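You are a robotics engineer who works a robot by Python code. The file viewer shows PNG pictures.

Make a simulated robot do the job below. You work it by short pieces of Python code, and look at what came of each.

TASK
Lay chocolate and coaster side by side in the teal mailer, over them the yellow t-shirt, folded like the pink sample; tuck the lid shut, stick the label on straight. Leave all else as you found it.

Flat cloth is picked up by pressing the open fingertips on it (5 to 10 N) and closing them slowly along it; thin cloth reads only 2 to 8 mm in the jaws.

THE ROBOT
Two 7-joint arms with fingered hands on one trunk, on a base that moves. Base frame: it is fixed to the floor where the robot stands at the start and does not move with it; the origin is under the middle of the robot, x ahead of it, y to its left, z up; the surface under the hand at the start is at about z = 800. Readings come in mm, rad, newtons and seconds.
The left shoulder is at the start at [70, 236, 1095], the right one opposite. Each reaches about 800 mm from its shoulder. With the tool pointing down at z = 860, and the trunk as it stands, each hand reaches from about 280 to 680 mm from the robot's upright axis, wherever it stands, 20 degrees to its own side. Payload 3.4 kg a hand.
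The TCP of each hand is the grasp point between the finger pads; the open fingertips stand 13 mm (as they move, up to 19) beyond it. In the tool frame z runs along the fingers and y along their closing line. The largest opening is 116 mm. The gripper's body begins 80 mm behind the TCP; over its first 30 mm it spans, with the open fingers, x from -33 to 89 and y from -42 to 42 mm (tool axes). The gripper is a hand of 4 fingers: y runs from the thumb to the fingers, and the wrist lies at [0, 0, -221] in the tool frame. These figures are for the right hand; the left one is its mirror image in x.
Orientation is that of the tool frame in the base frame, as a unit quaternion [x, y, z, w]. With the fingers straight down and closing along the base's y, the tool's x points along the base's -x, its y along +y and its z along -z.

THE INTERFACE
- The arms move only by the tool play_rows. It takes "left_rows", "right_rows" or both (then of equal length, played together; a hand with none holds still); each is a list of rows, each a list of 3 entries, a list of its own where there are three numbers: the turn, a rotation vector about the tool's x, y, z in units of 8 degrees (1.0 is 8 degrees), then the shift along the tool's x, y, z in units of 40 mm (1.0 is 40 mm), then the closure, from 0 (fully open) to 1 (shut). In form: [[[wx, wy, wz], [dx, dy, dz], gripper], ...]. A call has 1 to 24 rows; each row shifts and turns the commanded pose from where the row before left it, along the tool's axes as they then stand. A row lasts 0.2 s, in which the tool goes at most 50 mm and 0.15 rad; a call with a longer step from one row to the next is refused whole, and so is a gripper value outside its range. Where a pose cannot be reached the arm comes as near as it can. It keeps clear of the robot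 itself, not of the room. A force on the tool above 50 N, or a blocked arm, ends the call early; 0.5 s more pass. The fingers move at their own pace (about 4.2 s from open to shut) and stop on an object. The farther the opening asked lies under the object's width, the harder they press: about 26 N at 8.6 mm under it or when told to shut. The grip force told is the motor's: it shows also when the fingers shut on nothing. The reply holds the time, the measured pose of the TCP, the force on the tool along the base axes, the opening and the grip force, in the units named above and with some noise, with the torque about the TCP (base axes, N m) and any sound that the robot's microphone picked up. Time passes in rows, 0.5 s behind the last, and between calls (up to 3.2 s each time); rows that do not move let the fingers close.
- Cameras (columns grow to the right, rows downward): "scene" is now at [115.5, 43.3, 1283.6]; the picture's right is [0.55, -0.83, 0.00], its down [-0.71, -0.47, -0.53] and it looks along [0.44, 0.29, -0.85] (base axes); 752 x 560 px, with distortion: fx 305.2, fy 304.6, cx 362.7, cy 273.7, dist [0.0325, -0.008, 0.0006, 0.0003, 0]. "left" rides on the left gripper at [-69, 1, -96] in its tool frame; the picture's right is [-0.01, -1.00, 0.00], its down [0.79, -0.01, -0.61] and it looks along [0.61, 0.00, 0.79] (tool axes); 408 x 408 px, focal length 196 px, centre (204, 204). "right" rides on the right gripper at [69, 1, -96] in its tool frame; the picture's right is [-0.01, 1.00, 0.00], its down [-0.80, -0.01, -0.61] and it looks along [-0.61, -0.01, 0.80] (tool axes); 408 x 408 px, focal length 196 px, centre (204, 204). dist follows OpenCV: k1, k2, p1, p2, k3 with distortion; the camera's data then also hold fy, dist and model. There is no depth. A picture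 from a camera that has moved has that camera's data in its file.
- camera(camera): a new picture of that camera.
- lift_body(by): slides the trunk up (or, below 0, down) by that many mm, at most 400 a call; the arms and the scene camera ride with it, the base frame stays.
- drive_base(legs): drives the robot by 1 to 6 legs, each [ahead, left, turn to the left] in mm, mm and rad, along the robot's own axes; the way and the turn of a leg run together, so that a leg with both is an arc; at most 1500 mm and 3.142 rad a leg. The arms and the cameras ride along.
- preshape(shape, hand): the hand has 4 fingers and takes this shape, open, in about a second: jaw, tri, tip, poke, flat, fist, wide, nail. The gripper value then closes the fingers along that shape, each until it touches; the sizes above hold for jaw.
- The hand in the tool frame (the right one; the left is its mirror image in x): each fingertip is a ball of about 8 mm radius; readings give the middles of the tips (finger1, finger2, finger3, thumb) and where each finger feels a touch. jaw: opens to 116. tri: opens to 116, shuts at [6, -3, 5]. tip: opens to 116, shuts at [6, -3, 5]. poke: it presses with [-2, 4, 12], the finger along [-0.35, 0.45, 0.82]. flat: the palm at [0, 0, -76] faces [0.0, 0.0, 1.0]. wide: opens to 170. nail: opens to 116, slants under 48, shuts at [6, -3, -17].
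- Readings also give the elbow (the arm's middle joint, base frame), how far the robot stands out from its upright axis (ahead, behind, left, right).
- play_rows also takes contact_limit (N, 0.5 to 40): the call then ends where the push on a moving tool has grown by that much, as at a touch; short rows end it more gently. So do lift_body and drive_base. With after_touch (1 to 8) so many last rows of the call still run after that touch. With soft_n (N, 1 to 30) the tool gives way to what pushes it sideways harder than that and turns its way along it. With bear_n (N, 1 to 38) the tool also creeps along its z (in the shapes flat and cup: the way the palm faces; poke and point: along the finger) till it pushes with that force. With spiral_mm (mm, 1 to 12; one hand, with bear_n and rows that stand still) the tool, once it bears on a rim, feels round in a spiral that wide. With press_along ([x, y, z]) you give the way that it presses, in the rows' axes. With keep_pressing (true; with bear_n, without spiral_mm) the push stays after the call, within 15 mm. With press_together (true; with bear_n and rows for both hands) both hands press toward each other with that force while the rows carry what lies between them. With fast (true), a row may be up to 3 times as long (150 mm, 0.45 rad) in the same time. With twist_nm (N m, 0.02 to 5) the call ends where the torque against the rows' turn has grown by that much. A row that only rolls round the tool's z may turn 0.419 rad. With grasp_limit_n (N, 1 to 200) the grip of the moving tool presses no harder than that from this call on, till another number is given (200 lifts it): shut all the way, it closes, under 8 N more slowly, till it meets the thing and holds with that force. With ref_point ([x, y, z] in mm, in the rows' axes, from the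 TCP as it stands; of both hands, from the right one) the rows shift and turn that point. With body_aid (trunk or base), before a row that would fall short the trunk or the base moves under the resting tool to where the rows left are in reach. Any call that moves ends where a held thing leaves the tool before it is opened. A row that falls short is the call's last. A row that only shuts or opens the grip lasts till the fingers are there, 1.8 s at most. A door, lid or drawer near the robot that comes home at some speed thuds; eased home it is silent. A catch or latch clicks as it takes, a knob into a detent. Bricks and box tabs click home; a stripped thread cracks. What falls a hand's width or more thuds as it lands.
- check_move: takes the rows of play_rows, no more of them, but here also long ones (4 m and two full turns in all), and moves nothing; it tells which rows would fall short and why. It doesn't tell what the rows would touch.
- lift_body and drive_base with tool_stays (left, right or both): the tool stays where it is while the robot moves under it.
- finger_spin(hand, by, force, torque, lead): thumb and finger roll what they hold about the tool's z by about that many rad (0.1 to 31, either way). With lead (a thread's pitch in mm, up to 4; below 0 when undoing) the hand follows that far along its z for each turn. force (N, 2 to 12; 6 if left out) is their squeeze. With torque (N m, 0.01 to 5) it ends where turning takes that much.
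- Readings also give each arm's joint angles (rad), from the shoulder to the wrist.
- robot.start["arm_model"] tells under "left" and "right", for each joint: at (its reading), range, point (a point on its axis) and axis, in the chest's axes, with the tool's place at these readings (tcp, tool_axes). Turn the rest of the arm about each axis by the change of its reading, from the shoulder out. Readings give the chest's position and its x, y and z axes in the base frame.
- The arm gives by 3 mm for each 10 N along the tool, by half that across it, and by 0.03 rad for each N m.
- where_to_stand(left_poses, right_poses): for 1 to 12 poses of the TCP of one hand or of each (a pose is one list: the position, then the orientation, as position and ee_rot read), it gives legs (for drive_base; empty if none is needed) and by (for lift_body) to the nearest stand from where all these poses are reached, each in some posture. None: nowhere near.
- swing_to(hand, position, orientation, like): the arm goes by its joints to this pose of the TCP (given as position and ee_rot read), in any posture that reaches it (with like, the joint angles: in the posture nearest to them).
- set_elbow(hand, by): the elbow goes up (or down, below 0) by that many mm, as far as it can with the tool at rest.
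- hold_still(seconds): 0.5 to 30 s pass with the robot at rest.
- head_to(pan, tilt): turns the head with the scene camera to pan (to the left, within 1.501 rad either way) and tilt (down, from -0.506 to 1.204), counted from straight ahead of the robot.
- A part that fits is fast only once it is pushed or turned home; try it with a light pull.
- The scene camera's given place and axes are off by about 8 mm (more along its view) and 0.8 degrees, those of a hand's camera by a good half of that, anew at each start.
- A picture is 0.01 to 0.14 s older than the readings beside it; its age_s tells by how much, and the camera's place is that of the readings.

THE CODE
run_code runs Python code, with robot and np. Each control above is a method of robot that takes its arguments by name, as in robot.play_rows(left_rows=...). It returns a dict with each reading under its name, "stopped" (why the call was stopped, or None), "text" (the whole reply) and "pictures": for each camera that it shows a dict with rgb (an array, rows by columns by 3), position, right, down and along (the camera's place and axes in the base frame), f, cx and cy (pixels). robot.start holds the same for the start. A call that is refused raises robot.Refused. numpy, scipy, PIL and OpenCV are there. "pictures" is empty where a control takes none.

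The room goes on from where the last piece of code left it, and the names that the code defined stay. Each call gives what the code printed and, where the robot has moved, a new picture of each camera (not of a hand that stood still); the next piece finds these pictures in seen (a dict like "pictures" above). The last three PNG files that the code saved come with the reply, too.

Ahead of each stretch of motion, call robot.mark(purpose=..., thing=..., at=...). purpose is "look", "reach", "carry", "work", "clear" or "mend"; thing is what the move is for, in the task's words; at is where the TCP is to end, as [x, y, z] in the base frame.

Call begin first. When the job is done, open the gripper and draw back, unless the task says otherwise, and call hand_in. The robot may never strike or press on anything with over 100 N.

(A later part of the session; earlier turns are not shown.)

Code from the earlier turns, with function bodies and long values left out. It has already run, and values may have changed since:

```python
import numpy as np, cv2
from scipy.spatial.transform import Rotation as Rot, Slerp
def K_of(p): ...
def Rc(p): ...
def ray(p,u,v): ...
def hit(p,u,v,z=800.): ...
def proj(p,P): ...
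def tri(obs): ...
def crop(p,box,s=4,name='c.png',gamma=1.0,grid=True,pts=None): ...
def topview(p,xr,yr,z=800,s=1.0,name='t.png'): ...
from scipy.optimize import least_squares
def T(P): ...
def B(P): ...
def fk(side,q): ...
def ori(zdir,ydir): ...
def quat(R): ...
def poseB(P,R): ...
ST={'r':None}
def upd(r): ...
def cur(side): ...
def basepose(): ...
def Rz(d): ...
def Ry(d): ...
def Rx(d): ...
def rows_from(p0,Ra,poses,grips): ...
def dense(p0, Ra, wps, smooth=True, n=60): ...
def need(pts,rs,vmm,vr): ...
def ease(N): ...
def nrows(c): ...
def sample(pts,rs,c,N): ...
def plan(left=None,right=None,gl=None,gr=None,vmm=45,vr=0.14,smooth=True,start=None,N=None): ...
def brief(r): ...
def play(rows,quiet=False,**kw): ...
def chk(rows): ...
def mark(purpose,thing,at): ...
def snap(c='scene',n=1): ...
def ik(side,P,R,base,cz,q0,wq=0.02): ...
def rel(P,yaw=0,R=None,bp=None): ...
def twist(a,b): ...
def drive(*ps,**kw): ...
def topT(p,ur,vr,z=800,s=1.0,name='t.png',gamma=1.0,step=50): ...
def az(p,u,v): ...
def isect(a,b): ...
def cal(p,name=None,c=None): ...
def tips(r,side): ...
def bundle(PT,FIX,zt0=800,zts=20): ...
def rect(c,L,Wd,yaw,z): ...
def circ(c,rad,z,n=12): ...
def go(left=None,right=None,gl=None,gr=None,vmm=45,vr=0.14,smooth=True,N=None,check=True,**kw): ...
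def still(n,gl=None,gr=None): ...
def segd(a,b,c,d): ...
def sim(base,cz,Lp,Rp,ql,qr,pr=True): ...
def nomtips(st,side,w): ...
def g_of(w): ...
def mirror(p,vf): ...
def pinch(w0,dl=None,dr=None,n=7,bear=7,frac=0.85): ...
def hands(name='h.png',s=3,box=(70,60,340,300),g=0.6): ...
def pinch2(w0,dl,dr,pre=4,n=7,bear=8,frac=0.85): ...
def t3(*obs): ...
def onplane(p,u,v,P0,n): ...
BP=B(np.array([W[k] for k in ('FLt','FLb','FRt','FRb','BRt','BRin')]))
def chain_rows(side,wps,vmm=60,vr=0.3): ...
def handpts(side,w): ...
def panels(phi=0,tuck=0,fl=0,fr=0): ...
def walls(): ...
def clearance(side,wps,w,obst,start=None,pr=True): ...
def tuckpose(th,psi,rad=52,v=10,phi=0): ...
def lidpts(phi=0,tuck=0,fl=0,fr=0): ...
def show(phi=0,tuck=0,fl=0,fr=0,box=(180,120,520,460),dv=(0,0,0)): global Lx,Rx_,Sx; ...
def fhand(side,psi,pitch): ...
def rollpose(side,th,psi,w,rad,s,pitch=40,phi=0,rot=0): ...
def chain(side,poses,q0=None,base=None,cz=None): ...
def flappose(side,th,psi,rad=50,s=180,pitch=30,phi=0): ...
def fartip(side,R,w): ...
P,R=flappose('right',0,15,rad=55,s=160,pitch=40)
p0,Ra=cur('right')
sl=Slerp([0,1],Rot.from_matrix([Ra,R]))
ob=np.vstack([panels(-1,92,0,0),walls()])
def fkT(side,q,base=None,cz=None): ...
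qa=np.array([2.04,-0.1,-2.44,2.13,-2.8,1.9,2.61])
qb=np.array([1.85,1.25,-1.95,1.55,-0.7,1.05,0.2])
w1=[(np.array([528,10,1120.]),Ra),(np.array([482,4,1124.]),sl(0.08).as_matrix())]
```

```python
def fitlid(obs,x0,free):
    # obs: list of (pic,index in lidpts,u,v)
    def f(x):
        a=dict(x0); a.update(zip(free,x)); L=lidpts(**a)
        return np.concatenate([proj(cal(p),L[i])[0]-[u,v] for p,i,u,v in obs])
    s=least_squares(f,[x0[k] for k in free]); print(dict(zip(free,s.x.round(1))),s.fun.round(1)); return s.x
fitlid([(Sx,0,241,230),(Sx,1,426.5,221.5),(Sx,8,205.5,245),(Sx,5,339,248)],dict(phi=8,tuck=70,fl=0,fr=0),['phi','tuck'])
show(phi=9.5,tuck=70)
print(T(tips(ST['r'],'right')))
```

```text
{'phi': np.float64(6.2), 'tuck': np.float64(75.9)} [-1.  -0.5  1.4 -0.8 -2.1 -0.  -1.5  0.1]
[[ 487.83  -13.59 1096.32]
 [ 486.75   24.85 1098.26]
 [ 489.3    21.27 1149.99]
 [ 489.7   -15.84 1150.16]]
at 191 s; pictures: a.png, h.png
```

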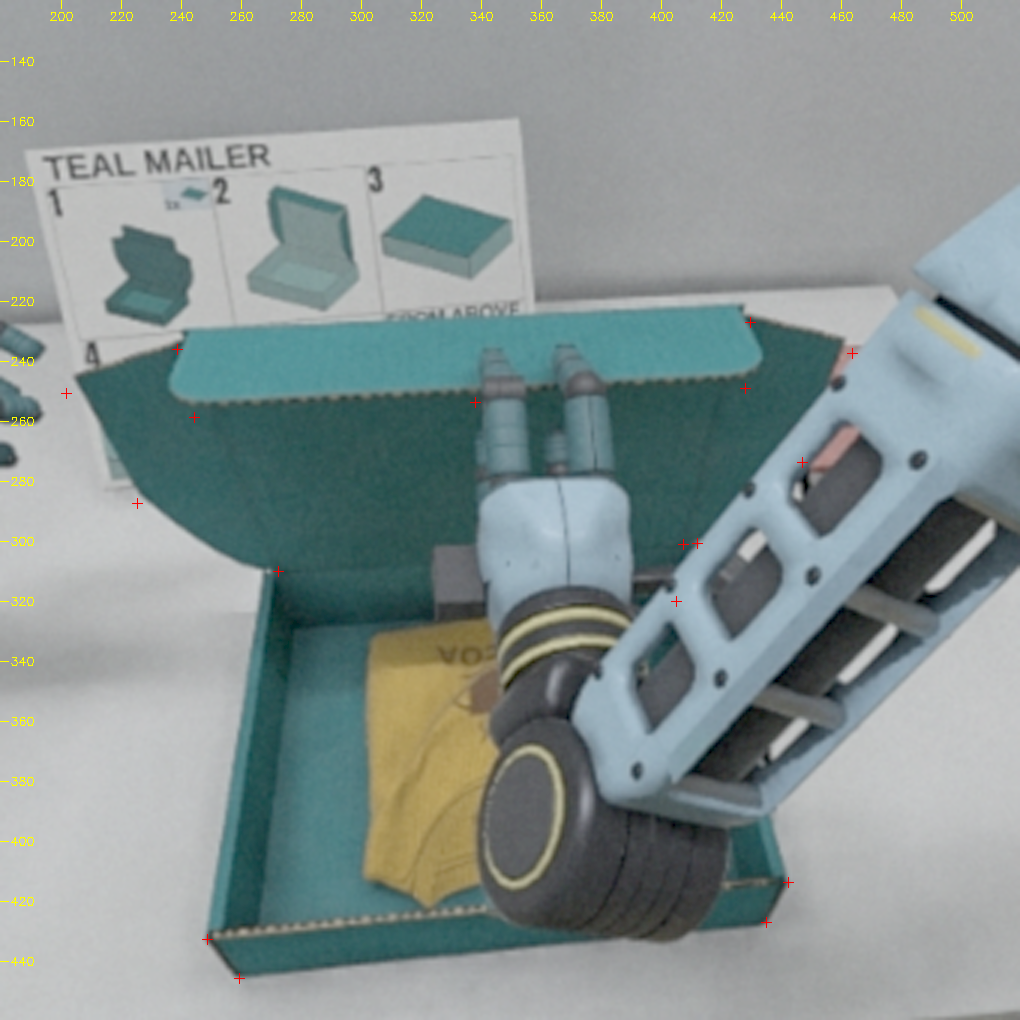

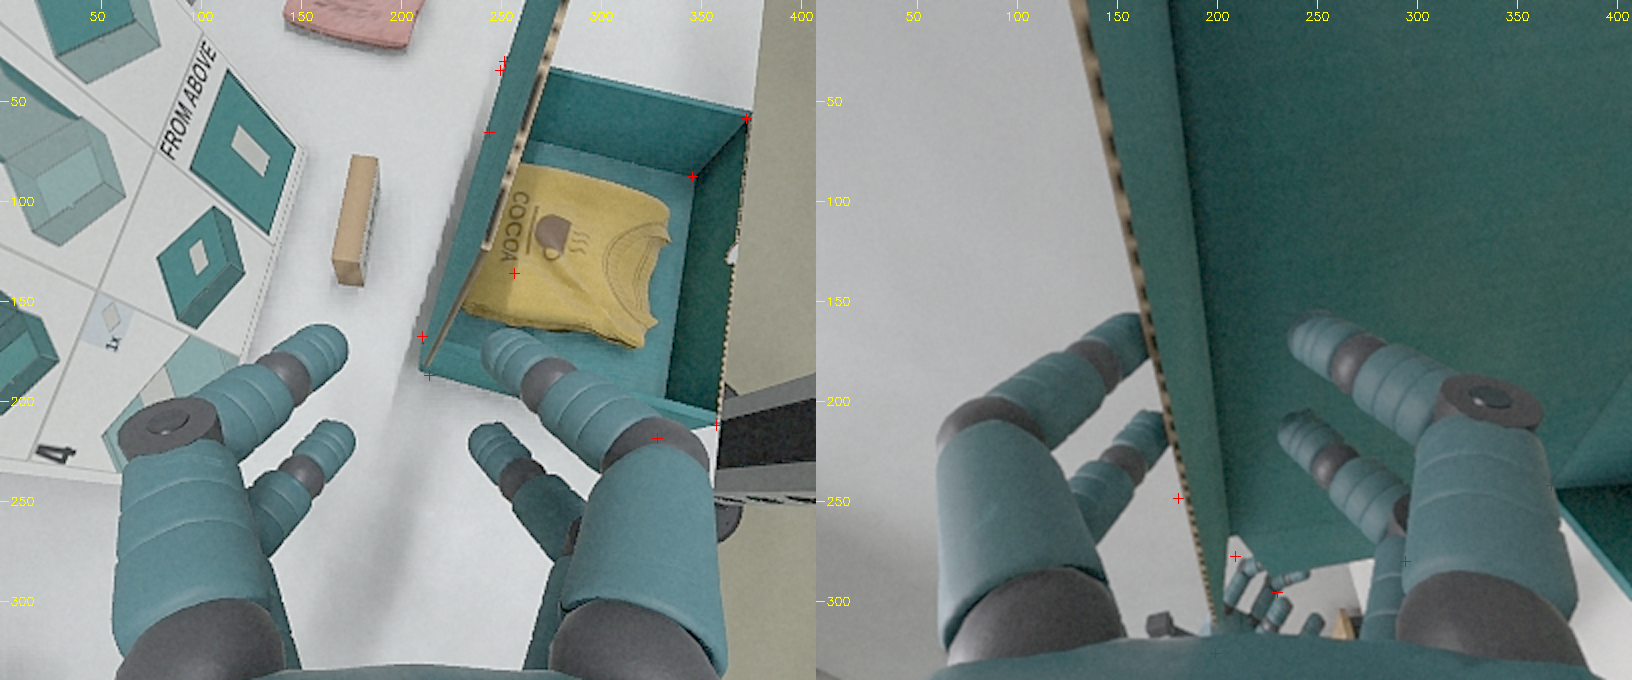

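```python
p0,Rb_=cur('right')
P,R=flappose('right',0,15,rad=55,s=160,pitch=40,phi=2)
sl=Slerp([0,1],Rot.from_matrix([Rb_,R]))
wr=[(np.array([460,-8,1136.]),sl(0.05).as_matrix()),(np.array([445,-125,1100.]),sl(0.8).as_matrix()),(np.array([505,-235,1085.]),sl(1.0).as_matrix()),(P-75*R[:,2],R)]
clearance('right',wr,42,np.vstack([panels(6.5,72,0,0),walls()])); clearance('right',wr,42,np.vstack([panels(0,60,0,0),walls()])); chain('right',wr)
rows=plan(right=wr,gr=g_of(40)); c=chk(rows)
if 'every row is in reach' in c['text']:
    mark('reach','right dust flap of the lid',wr[-1][0])
    play(rows)
    show(phi=0,tuck=65)
```

```text
right [-5. -3. -1.  2.  6. 10. 12.  6.  4.  5.  7.  6.  5. 21. 36. 43. 33. 26. 24. 25. 24. 25. 28. 28. 20.]
right [30. 32. 34. 36. 39. 42. 45. 45. 46. 47. 49. 45. 42. 49. 58. 68. 58. 50. 44. 40. 34. 29. 26. 25. 27.]
right [ 460.   -8. 1136.] [ 2.19  0.14 -2.33  2.39 -2.76  1.73  2.59] 0.0 0.0 elb [ 294. -215. 1386.]
right [ 445. -125. 1100.] [ 2.12  1.43 -2.14  2.29 -1.42  0.66  1.  ] 0.0 0.0 elb [ 122. -467. 1262.]
right [ 505. -235. 1085.] [ 1.87  1.3  -1.99  1.6  -0.65  1.06  0.24] 0.0 0.0 elb [ 159. -455. 1261.]
right [ 561. -238. 1085.] [ 1.78  1.09 -1.94  1.29 -0.55  1.12  0.15] 0.0 0.0 elb [ 211. -428. 1265.]
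15 rows: right hand would fall short: row 4, 5, 6, 7, 8, 9, 10, 11, 12, 13 (row 4: joint 4 at its end (1 is at the shoulder); short by 12.0 mm and 0.122 rad; another posture of the arm reaches the last pose; with body_aid the robot looks for a place from which the rows are in reach)
right fingertips at the last pose, as now bent (base frame): [[587.0, -43.0, 1065.0], [585.0, -19.0, 1095.0], [636.0, -14.0, 1096.0], [641.0, -38.0, 1068.0]]
at 191 s; pictures: scene
```

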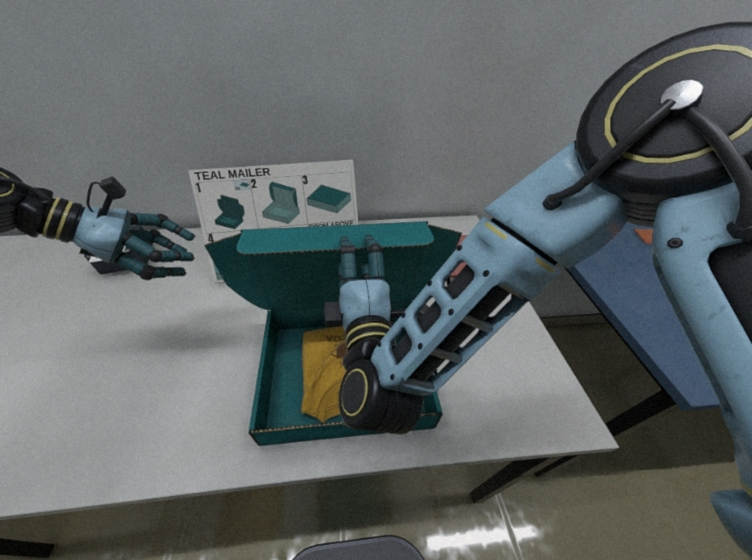

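```python
obA=np.vstack([panels(6.5,72,0,0),walls()]); obB=np.vstack([panels(0,60,0,0),walls()])
sh=None
def minreach(side,wr):
    p0,Ra=cur(side); pts,rs=dense(p0,Ra,wr); b=basepose(); m=1 if side=='left' else -1
    S=np.array([b[0]+70,b[1]+m*236,1245]); W_=pts-221*rs.as_matrix()[:,:,2]
    return np.linalg.norm(W_-S,axis=1).min()
print(minreach('right',wr))
for wps in ([((460,4,1132),0.05),((455,-25,1090),0.45),((458,-130,1080),0.9),((510,-235,1080),1)],
            [((460,4,1132),0.05),((452,-15,1095),0.5),((455,-130,1080),0.95),((510,-235,1080),1)],
            [((460,4,1132),0.05),((450,-20,1085),0.55),((455,-140,1075),0.95),((510,-235,1080),1)]):
    wr=[(np.array(p,float),sl(f).as_matrix()) for p,f in wps]+[(P-75*R[:,2],R)]
    print(minreach('right',wr)); clearance('right',wr,42,obA); clearance('right',wr,42,obB)
    rows=plan(right=wr,gr=g_of(40)); c=chk(rows)
```

```text
219.89451816834986
241.27275581412687
right [-5. -4. -2.  1.  4.  8.  9.  6.  5.  7.  9. 12. 13. 10.  6.  0. -5.  8. 24. 37. 37. 30. 23. 20. 21. 23. 24. 25. 29. 27. 20.]
right [30. 32. 34. 37. 40. 43. 45. 46. 48. 50. 53. 56. 56. 53. 47. 42. 38. 39. 48. 58. 62. 54. 48. 44. 40. 37. 32. 28. 25. 25. 27.]
16 rows: every row is in reach
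right fingertips at the last pose, as now bent (base frame): [[587.0, -43.0, 1065.0], [585.0, -20.0, 1095.0], [636.0, -14.0, 1095.0], [641.0, -38.0, 1068.0]]
244.03268634307736
right [-5. -4. -2.  1.  4.  8. 10.  6.  5.  7.  8. 11. 12.  9.  4. -1. -5.  9. 26. 39. 37. 30. 24. 21. 21. 23. 24. 25. 29. 27. 20.]
right [30. 32. 34. 37. 40. 43. 45. 46. 48. 50. 52. 54. 54. 51. 45. 41. 38. 40. 50. 60. 62. 54. 48. 44. 40. 37. 32. 28. 25. 25. 27.]
17 rows: every row is in reach
right fingertips at the last pose, as now bent (base frame): [[587.0, -44.0, 1065.0], [584.0, -20.0, 1095.0], [636.0, -14.0, 1095.0], [641.0, -38.0, 1068.0]]
243.19037702160387
right [-5. -4. -2.  1.  4.  8.  9.  6.  7.  9. 13. 15. 14. 11.  5.  0.  3. 20. 36. 44. 37. 30. 25. 21. 22. 23. 24. 25. 29. 27. 20.]
right [30. 32. 34. 37. 40. 43. 46. 47. 49. 52. 56. 58. 56. 52. 47. 44. 42. 48. 59. 68. 61. 54. 49. 44. 40. 37. 32. 28. 25. 25. 27.]
16 rows: every row is in reach
right fingertips at the last pose, as now bent (base frame): [[587.0, -44.0, 1065.0], [584.0, -20.0, 1095.0], [636.0, -14.0, 1096.0], [641.0, -38.0, 1068.0]]
at 191 s; pictures: scene
```

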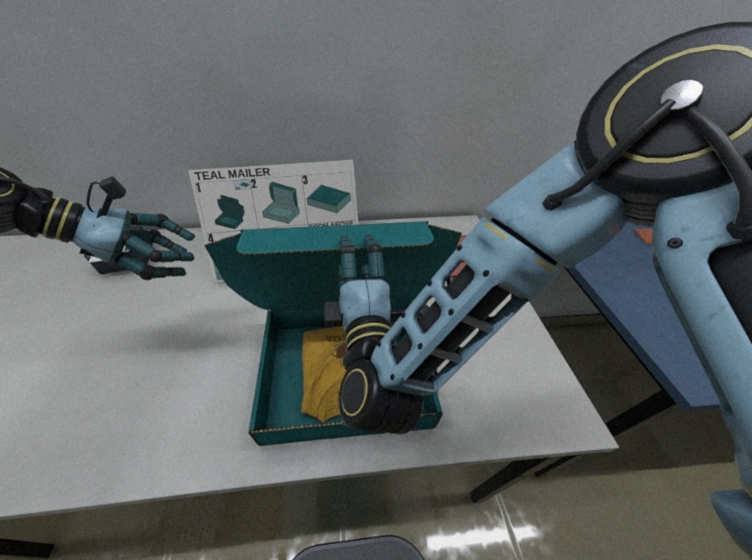

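```python
wps=[((460,4,1132),0.05),((446,-20,1080),0.55),((445,-140,1065),0.95),((505,-235,1075),1)]
wr=[(np.array(p,float),sl(f).as_matrix()) for p,f in wps]+[(P-75*R[:,2],R)]
print(minreach('right',wr)); ca=clearance('right',wr,42,obA)
rows=plan(right=wr,gr=g_of(40),vmm=40); c=chk(rows)
if 'every row is in reach' in c['text'] and ca[4:].min()>3:
    mark('reach','right dust flap of the lid',wr[-1][0])
    play(rows)
    show(phi=0,tuck=65)
```

```text
241.40918693777607
right [-5. -4. -2.  1.  4.  8.  9.  6.  9. 11. 17. 19. 19. 16. 12. 11. 13. 27. 44. 51. 43. 36. 31. 27. 25. 25. 24. 25. 28. 28. 20.]
17 rows: every row is in reach
right fingertips at the last pose, as now bent (base frame): [[587.0, -43.0, 1065.0], [584.0, -20.0, 1095.0], [636.0, -14.0, 1096.0], [641.0, -38.0, 1068.0]]
t 196.1 stopped None base [-9.38 38.08  0.01] chest z 1242.3
  left [ 563.81  302.36 1081.6 ] z [ 0.2  -0.74 -0.64] y [ 0.97  0.26 -0.  ] F [-2.15  1.1   0.4 ] w 39.0 gf 0.1 q [1.592, 1.072, -1.658, 1.288, -0.702, 1.173, -2.882] elb [ 215.  502. 1243.]
  right [ 560.44 -237.99 1083.1 ] z [ 0.22  0.74 -0.63] y [-0.96  0.26 -0.03] F [-0.89 -0.1  -0.7 ] w 40.9 gf 0.0 q [1.864, 1.1, -2.049, 1.323, -0.499, 1.096, 0.127] elb [ 208. -429. 1272.]
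   > right joints allow a turn about the tool's z of: [2.967, -3.316]
at 196 s; pictures: scene, right, a.png, h.png
```

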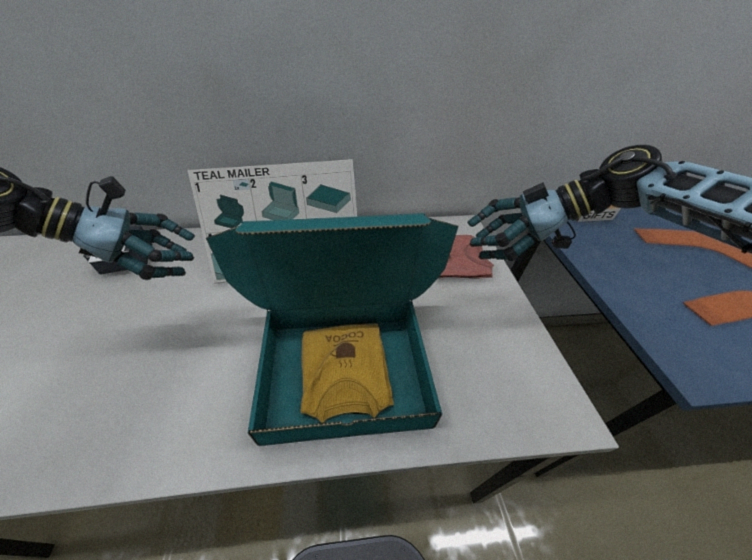

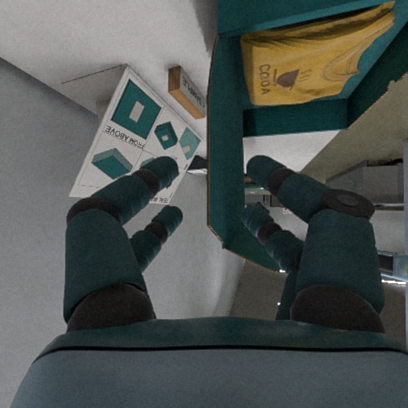

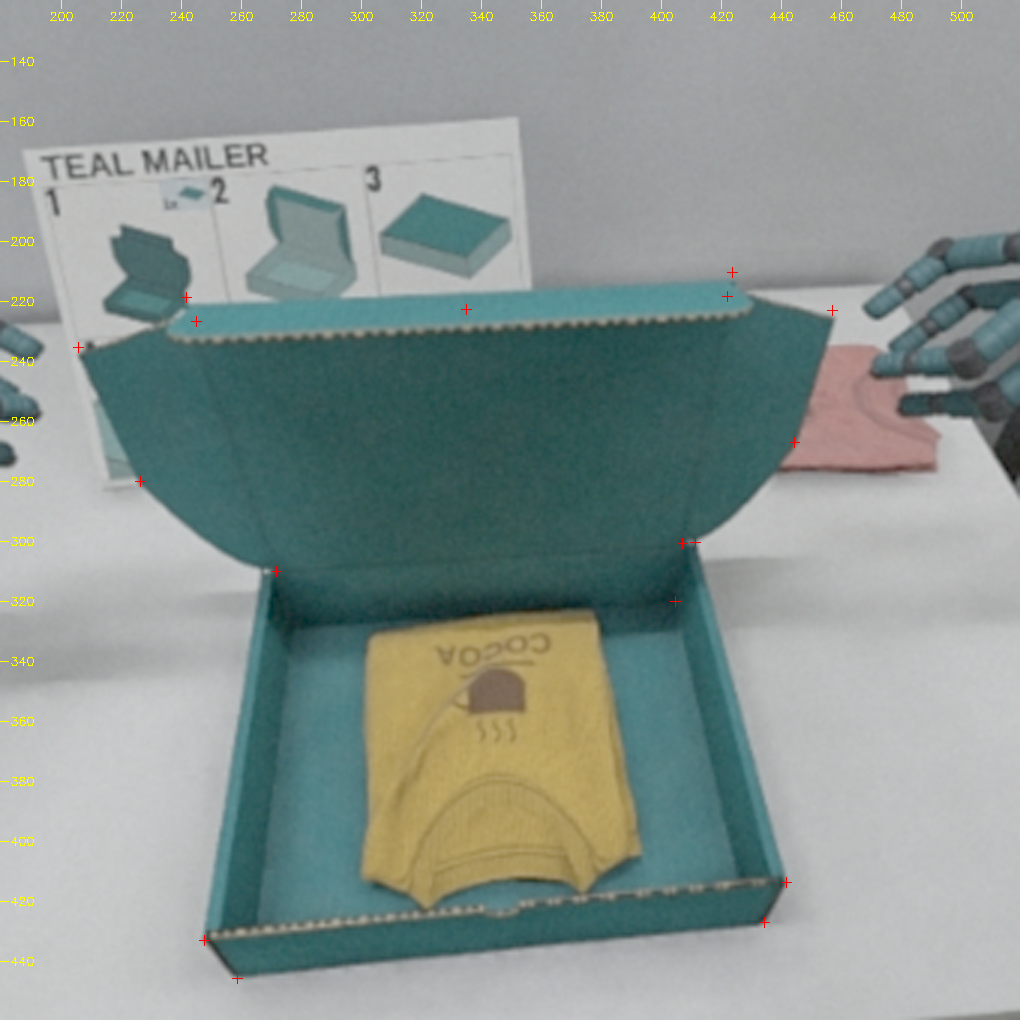

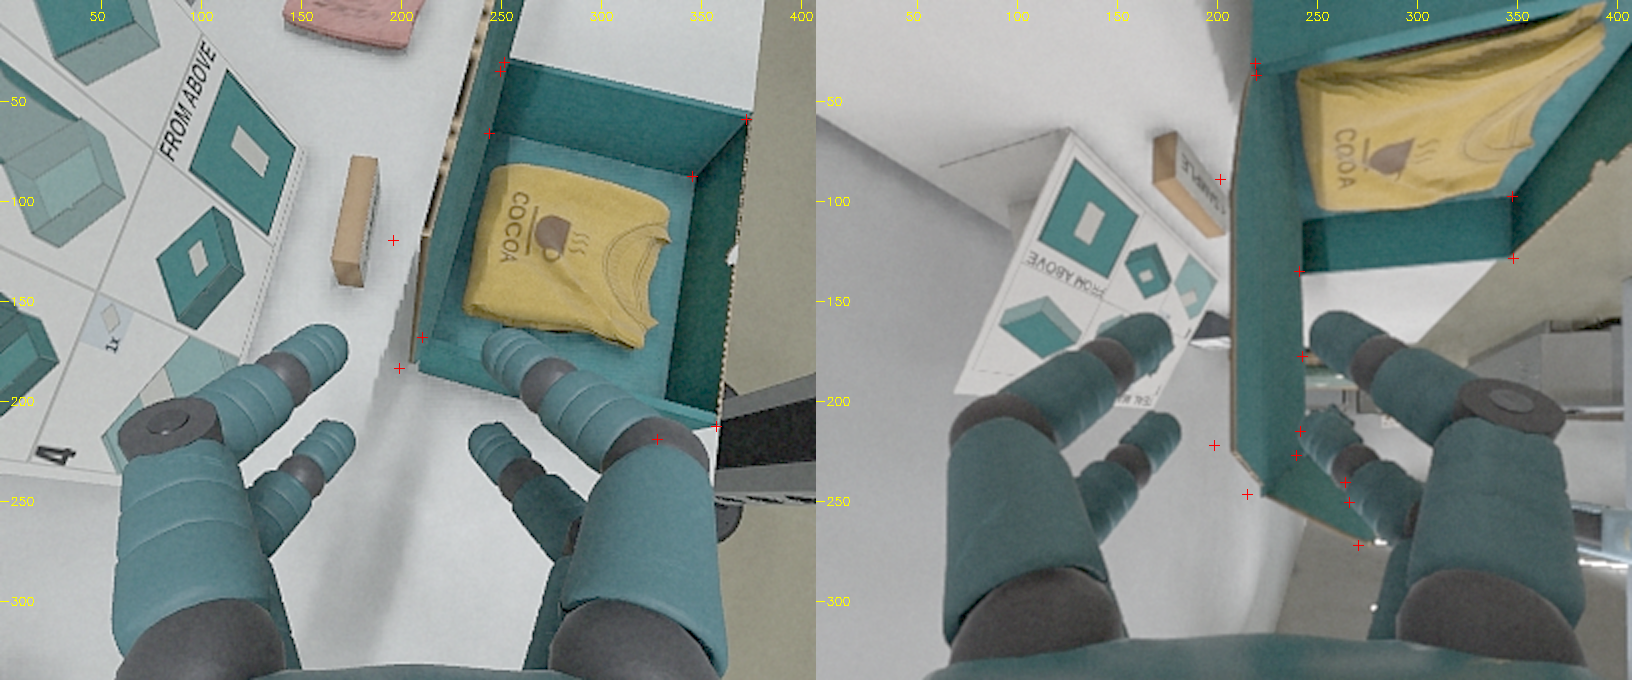

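```python
x=fitlid([(Sx,0,240.5,221.5),(Sx,1,424.5,213.5),(Sx,8,206.5,238),(Sx,10,457.5,225.5),(Sx,5,336,228.5),(Rx_,1,223,246.5),(Rx_,10,207.5,224),(Lx,8,211,116)],dict(phi=2,tuck=70,fl=0,fr=0),['phi','tuck','fl','fr'])
show(*x)
```

```text
{'phi': np.float64(2.1), 'tuck': np.float64(65.5), 'fl': np.float64(-0.3), 'fr': np.float64(-0.3)} [ 0.1  0.5  0.3  0.1 -1.9  0.2  0.8  0.2 -0.7  0.  -0.2  0.5 -0.2 -1.4 -2.3  7.2]
at 196 s; pictures: a.png, h.png
```

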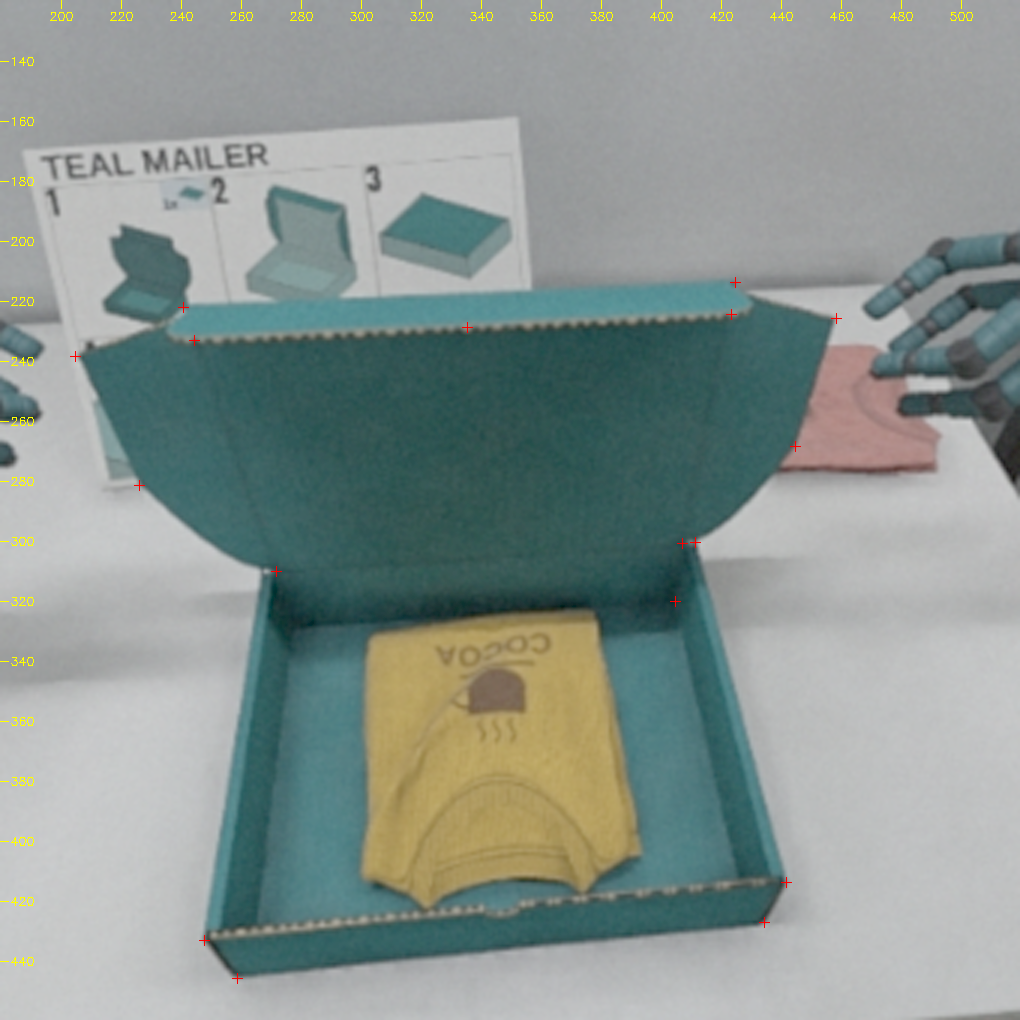

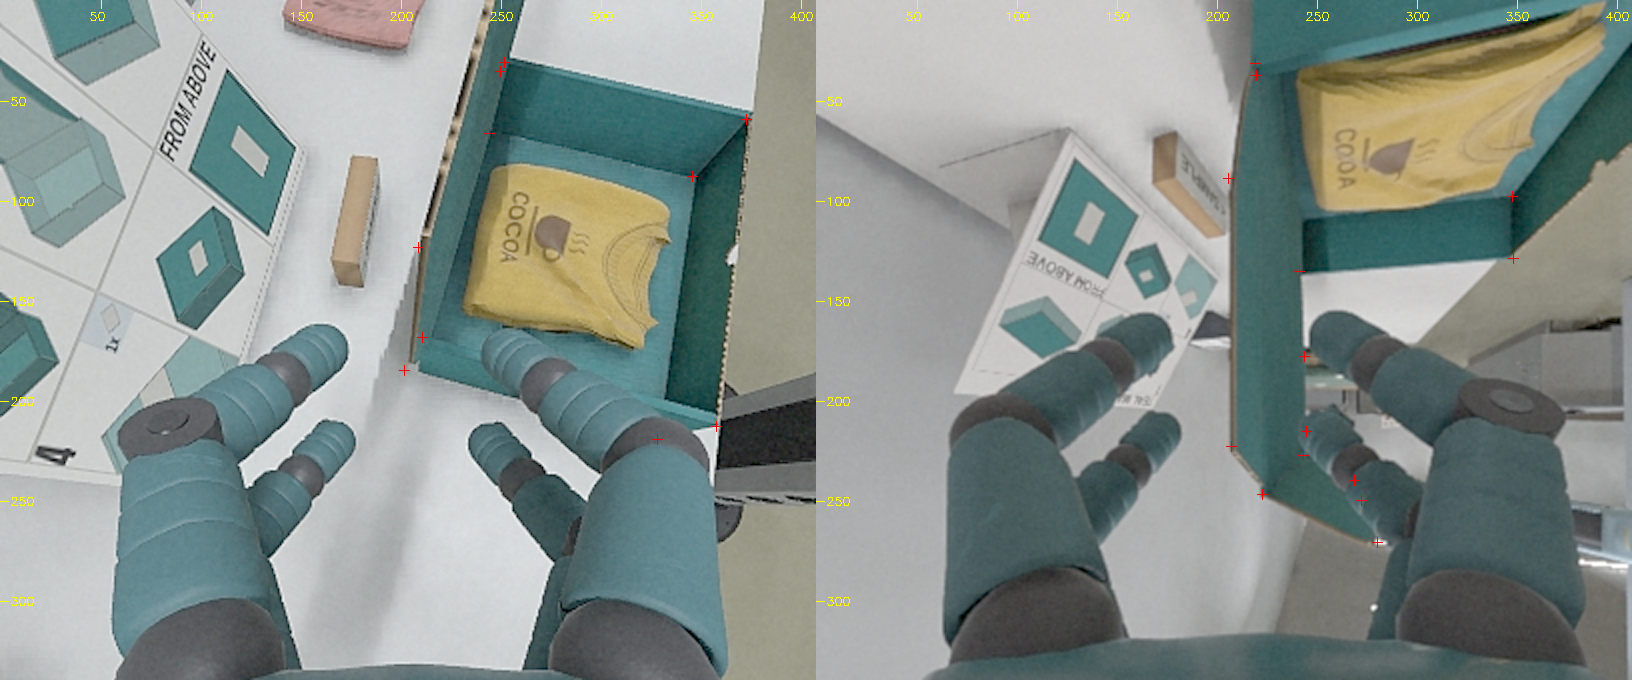

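```python
PH=2.1
tl=flappose('left',0,15,56,160,40,PH); tr_=flappose('right',0,15,56,160,40,PH)
mark('reach','dust flaps of the lid',tl[0])
rows=plan(left=[tl],right=[tr_],gl=[g_of(38),g_of(34),g_of(26)],gr=[g_of(38),g_of(34),g_of(26)],vmm=22)
chk(rows)
for k in rows: rows[k]+= [[[0,0,0],[0,0,0],1.0]]
play(rows,grasp_limit_n=12)
show(PH,65.5,0,0)
```

```text
5 rows: every row is in reach
left fingertips at the last pose, as now bent (base frame): [[490.0, 430.0, 1049.0], [478.0, 451.0, 1020.0], [432.0, 419.0, 1018.0], [444.0, 399.0, 1046.0]]
right fingertips at the last pose, as now bent (base frame): [[578.0, 13.0, 1019.0], [574.0, 37.0, 1048.0], [631.0, 42.0, 1050.0], [634.0, 18.0, 1022.0]]
t 199.3 stopped None base [-9.38 38.08  0.01] chest z 1242.2
  left [ 576.78  244.57 1036.2 ] z [ 0.22 -0.74 -0.63] y [0.97 0.26 0.04] F [-1.59 -0.27  1.  ] w 5.8 gf 12.2 q [1.494, 0.981, -1.66, 1.344, -0.74, 0.976, -2.876] elb [ 234.  487. 1226.]
  right [ 576.57 -182.67 1036.3 ] z [ 0.22  0.74 -0.64] y [-0.97  0.25 -0.04] F [-1.33  2.19 -0.3 ] w 2.4 gf 12.1 q [1.745, 0.981, -2.033, 1.337, -0.485, 0.929, 0.115] elb [ 237. -409. 1260.]
   > left_touch: [[-18.0, -1.6, 2.3], [19.3, 4.3, 3.3], [18.1, 0.5, 5.2], [-18.5, -5.2, 4.5]]
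   > right_touch: [[18.3, 1.4, 5.3], [-19.0, 5.1, 5.1], [-18.1, 1.4, 1.6], [19.8, -2.0, 2.9]]
   > left joints allow a turn about the tool's z of: [0.175, -6.283]
   > right joints allow a turn about the tool's z of: [3.142, -3.316]
at 199 s; pictures: scene, right, left, a.png, h.png
```

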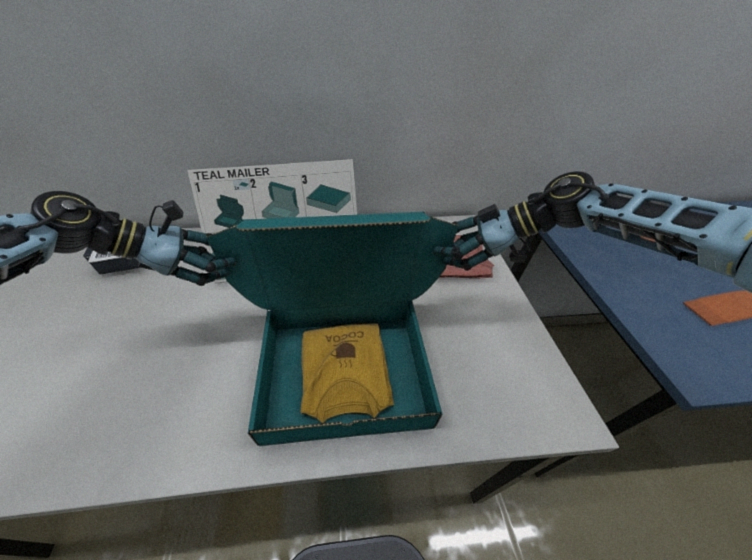

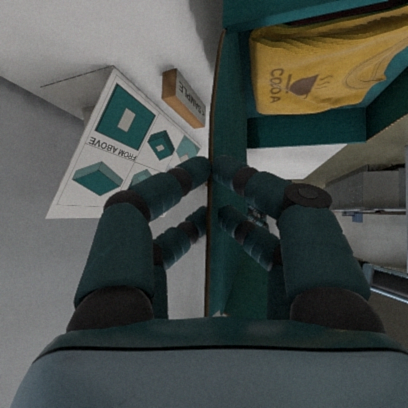

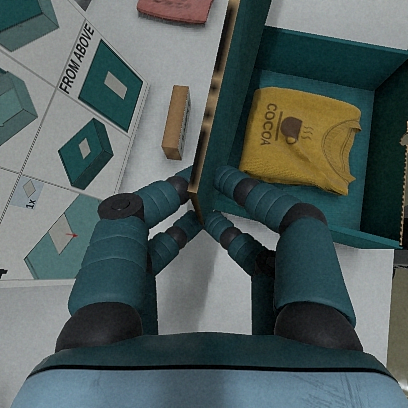

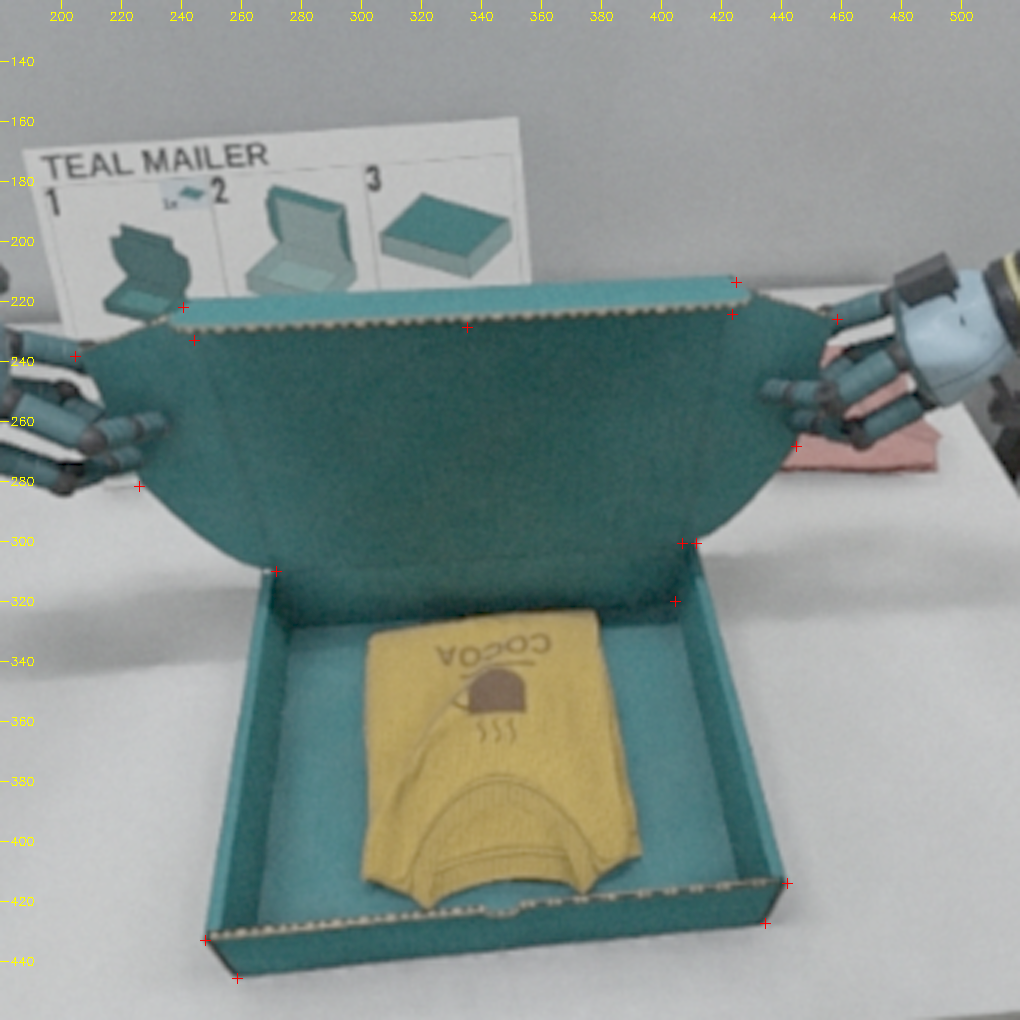

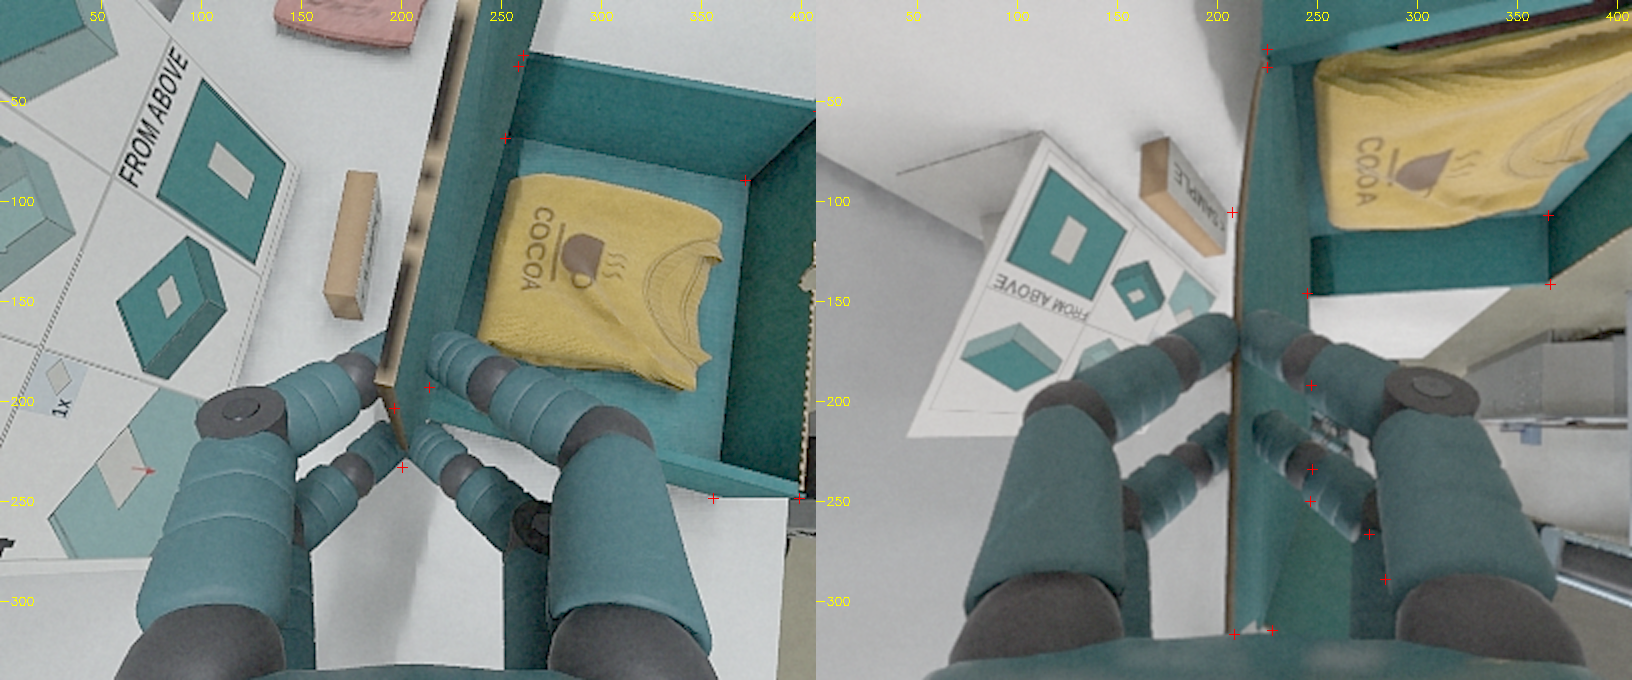

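```python
seq=[(12,32,2.1),(28,48,2.5),(42,58,3),(55,66,4)]
wl=[flappose('left',th,ps,56,160,40,ph) for th,ps,ph in seq]; wr=[flappose('right',th,ps,56,160,40,ph) for th,ps,ph in seq]
mark('work','dust flaps of the lid',wl[-1][0])
go(left=wl,right=wr,gl=1,gr=1,vmm=6,vr=0.08,contact_limit=24)
show(4,65.5,55,55)
```

```text
14 rows: every row is in reach
left fingertips at the last pose, as now bent (base frame): [[433.0, 392.0, 1047.0], [412.0, 399.0, 1016.0], [411.0, 385.0, 1016.0], [431.0, 378.0, 1046.0]]
right fingertips at the last pose, as now bent (base frame): [[540.0, 27.0, 1016.0], [553.0, 46.0, 1047.0], [562.0, 36.0, 1048.0], [549.0, 18.0, 1017.0]]
t 202.9 stopped None base [-9.38 38.08  0.01] chest z 1243.0
  left [ 525.78  223.92 1034.  ] z [ 0.74 -0.3  -0.6 ] y [0.4  0.92 0.03] F [-4.27  6.12  3.8 ] w 6.0 gf 12.6 q [1.653, 1.225, -1.929, 2.22, -2.552, 0.679, -0.506] elb [ 177.  523. 1243.]
  right [ 525.96 -160.91 1034.6 ] z [ 0.74  0.31 -0.59] y [-0.4   0.92 -0.02] F [ 1.02 -3.35  0.3 ] w 2.3 gf 12.1 q [1.74, 1.283, -2.023, 2.225, -2.536, 0.625, 2.615] elb [ 167. -452. 1248.]
   > left_touch: [[-18.7, -1.2, 2.0], [19.5, 6.1, 4.2], [19.1, 1.8, 5.3], [-20.1, -4.8, 3.9]]
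   > right_touch: [[17.8, -0.1, 3.8], [-18.3, 6.0, 4.0], [-18.5, 1.4, 1.4], [19.2, -2.6, 3.0]]
   > left joints allow a turn about the tool's z of: [2.967, -5.061]
   > right joints allow a turn about the tool's z of: [0.524, -5.934]
at 203 s; pictures: scene, right, left, a.png, h.png
```

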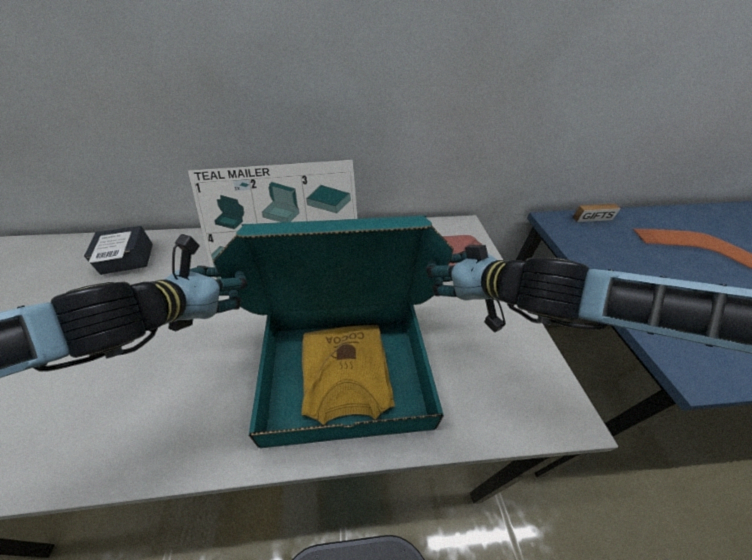

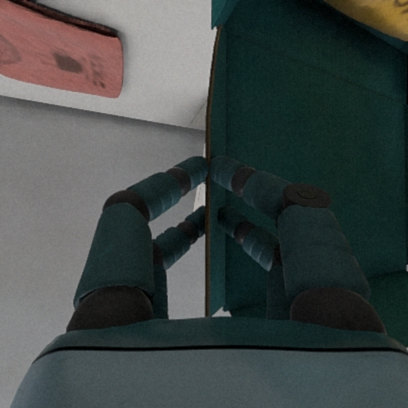

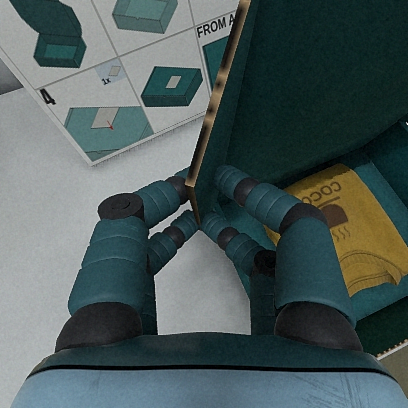

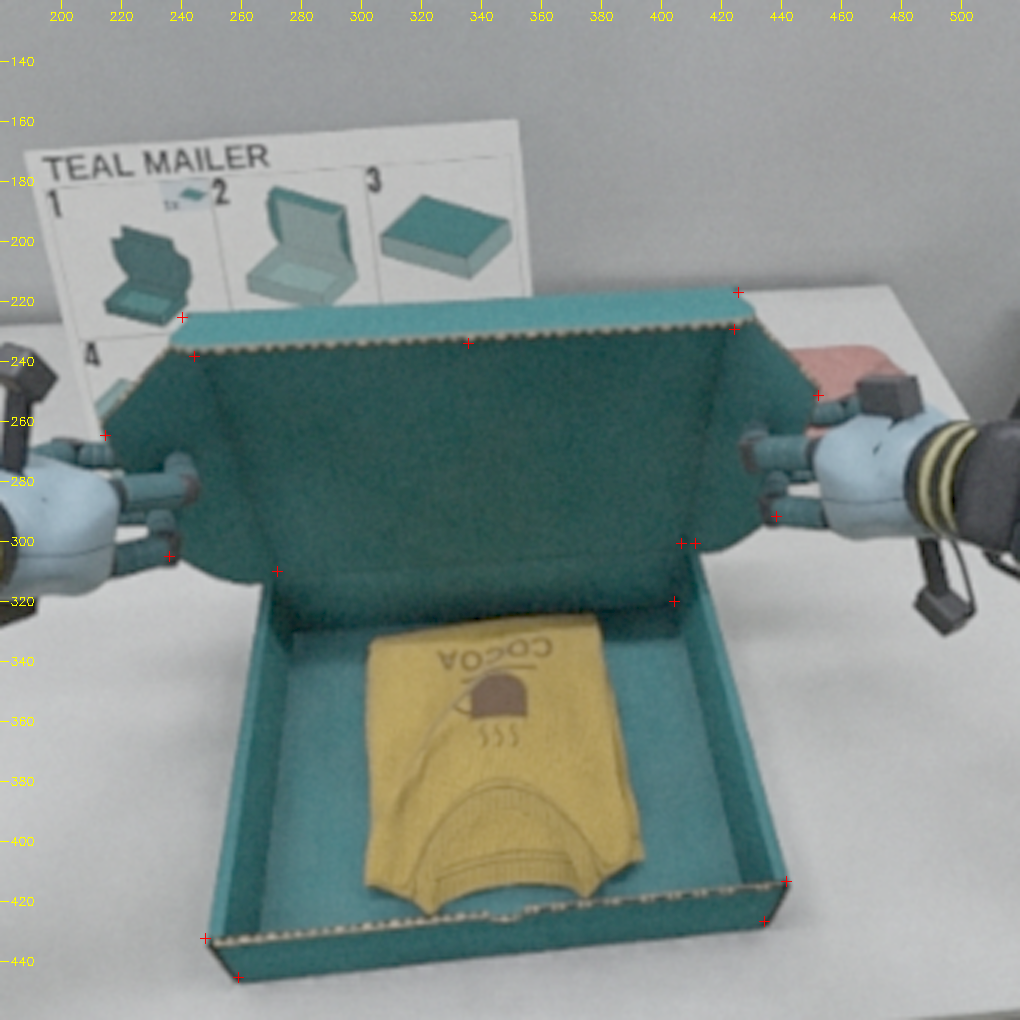

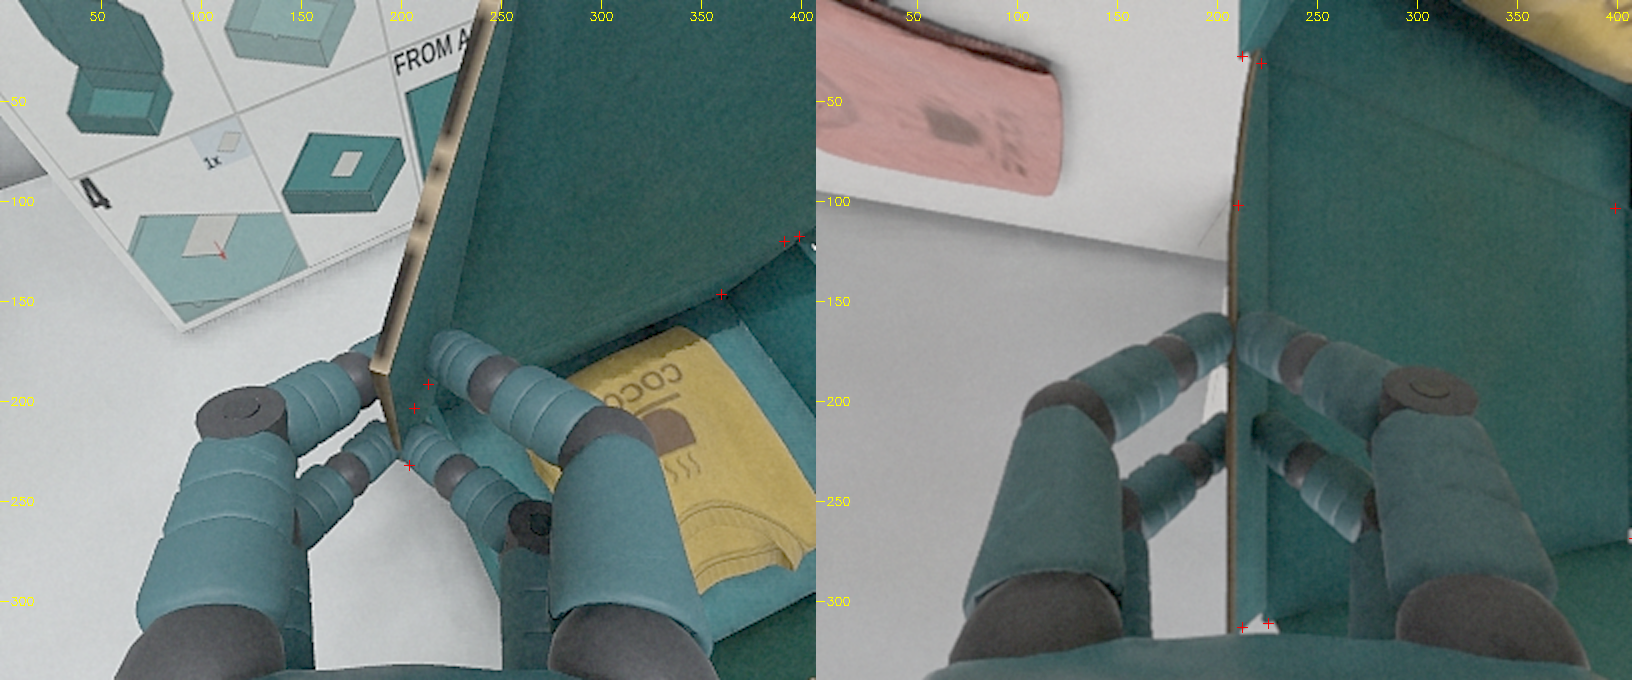

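```python
print(T(BP))
crop(Sx,(235,400,295,455),16,'a.png',0.55,pts=proj(cal(Sx),BP))
crop(Sx,(400,385,460,440),16,'b.png',0.55,pts=proj(cal(Sx),BP))
crop(Sx,(200,205,470,325),4,'c.png',0.55)
for sd in ('left','right'): print(T(tips(ST['r'],sd)))
```

```text
[[ 320.94  199.66  878.5 ]
 [ 322.24  199.1   800.56]
 [ 321.54 -138.63  876.11]
 [ 323.23 -139.41  800.29]
 [ 580.32 -138.04  879.01]
 [ 578.47 -129.25  803.45]]
[[ 539.78  221.52 1047.78]
 [ 523.41  237.77 1015.77]
 [ 517.46  225.05 1016.88]
 [ 534.21  208.8  1047.  ]]
[[ 515.78 -159.81 1017.17]
 [ 534.64 -144.87 1047.59]
 [ 540.41 -158.05 1048.3 ]
 [ 522.56 -171.78 1017.94]]
at 203 s; pictures: a.png, b.png, c.png
```

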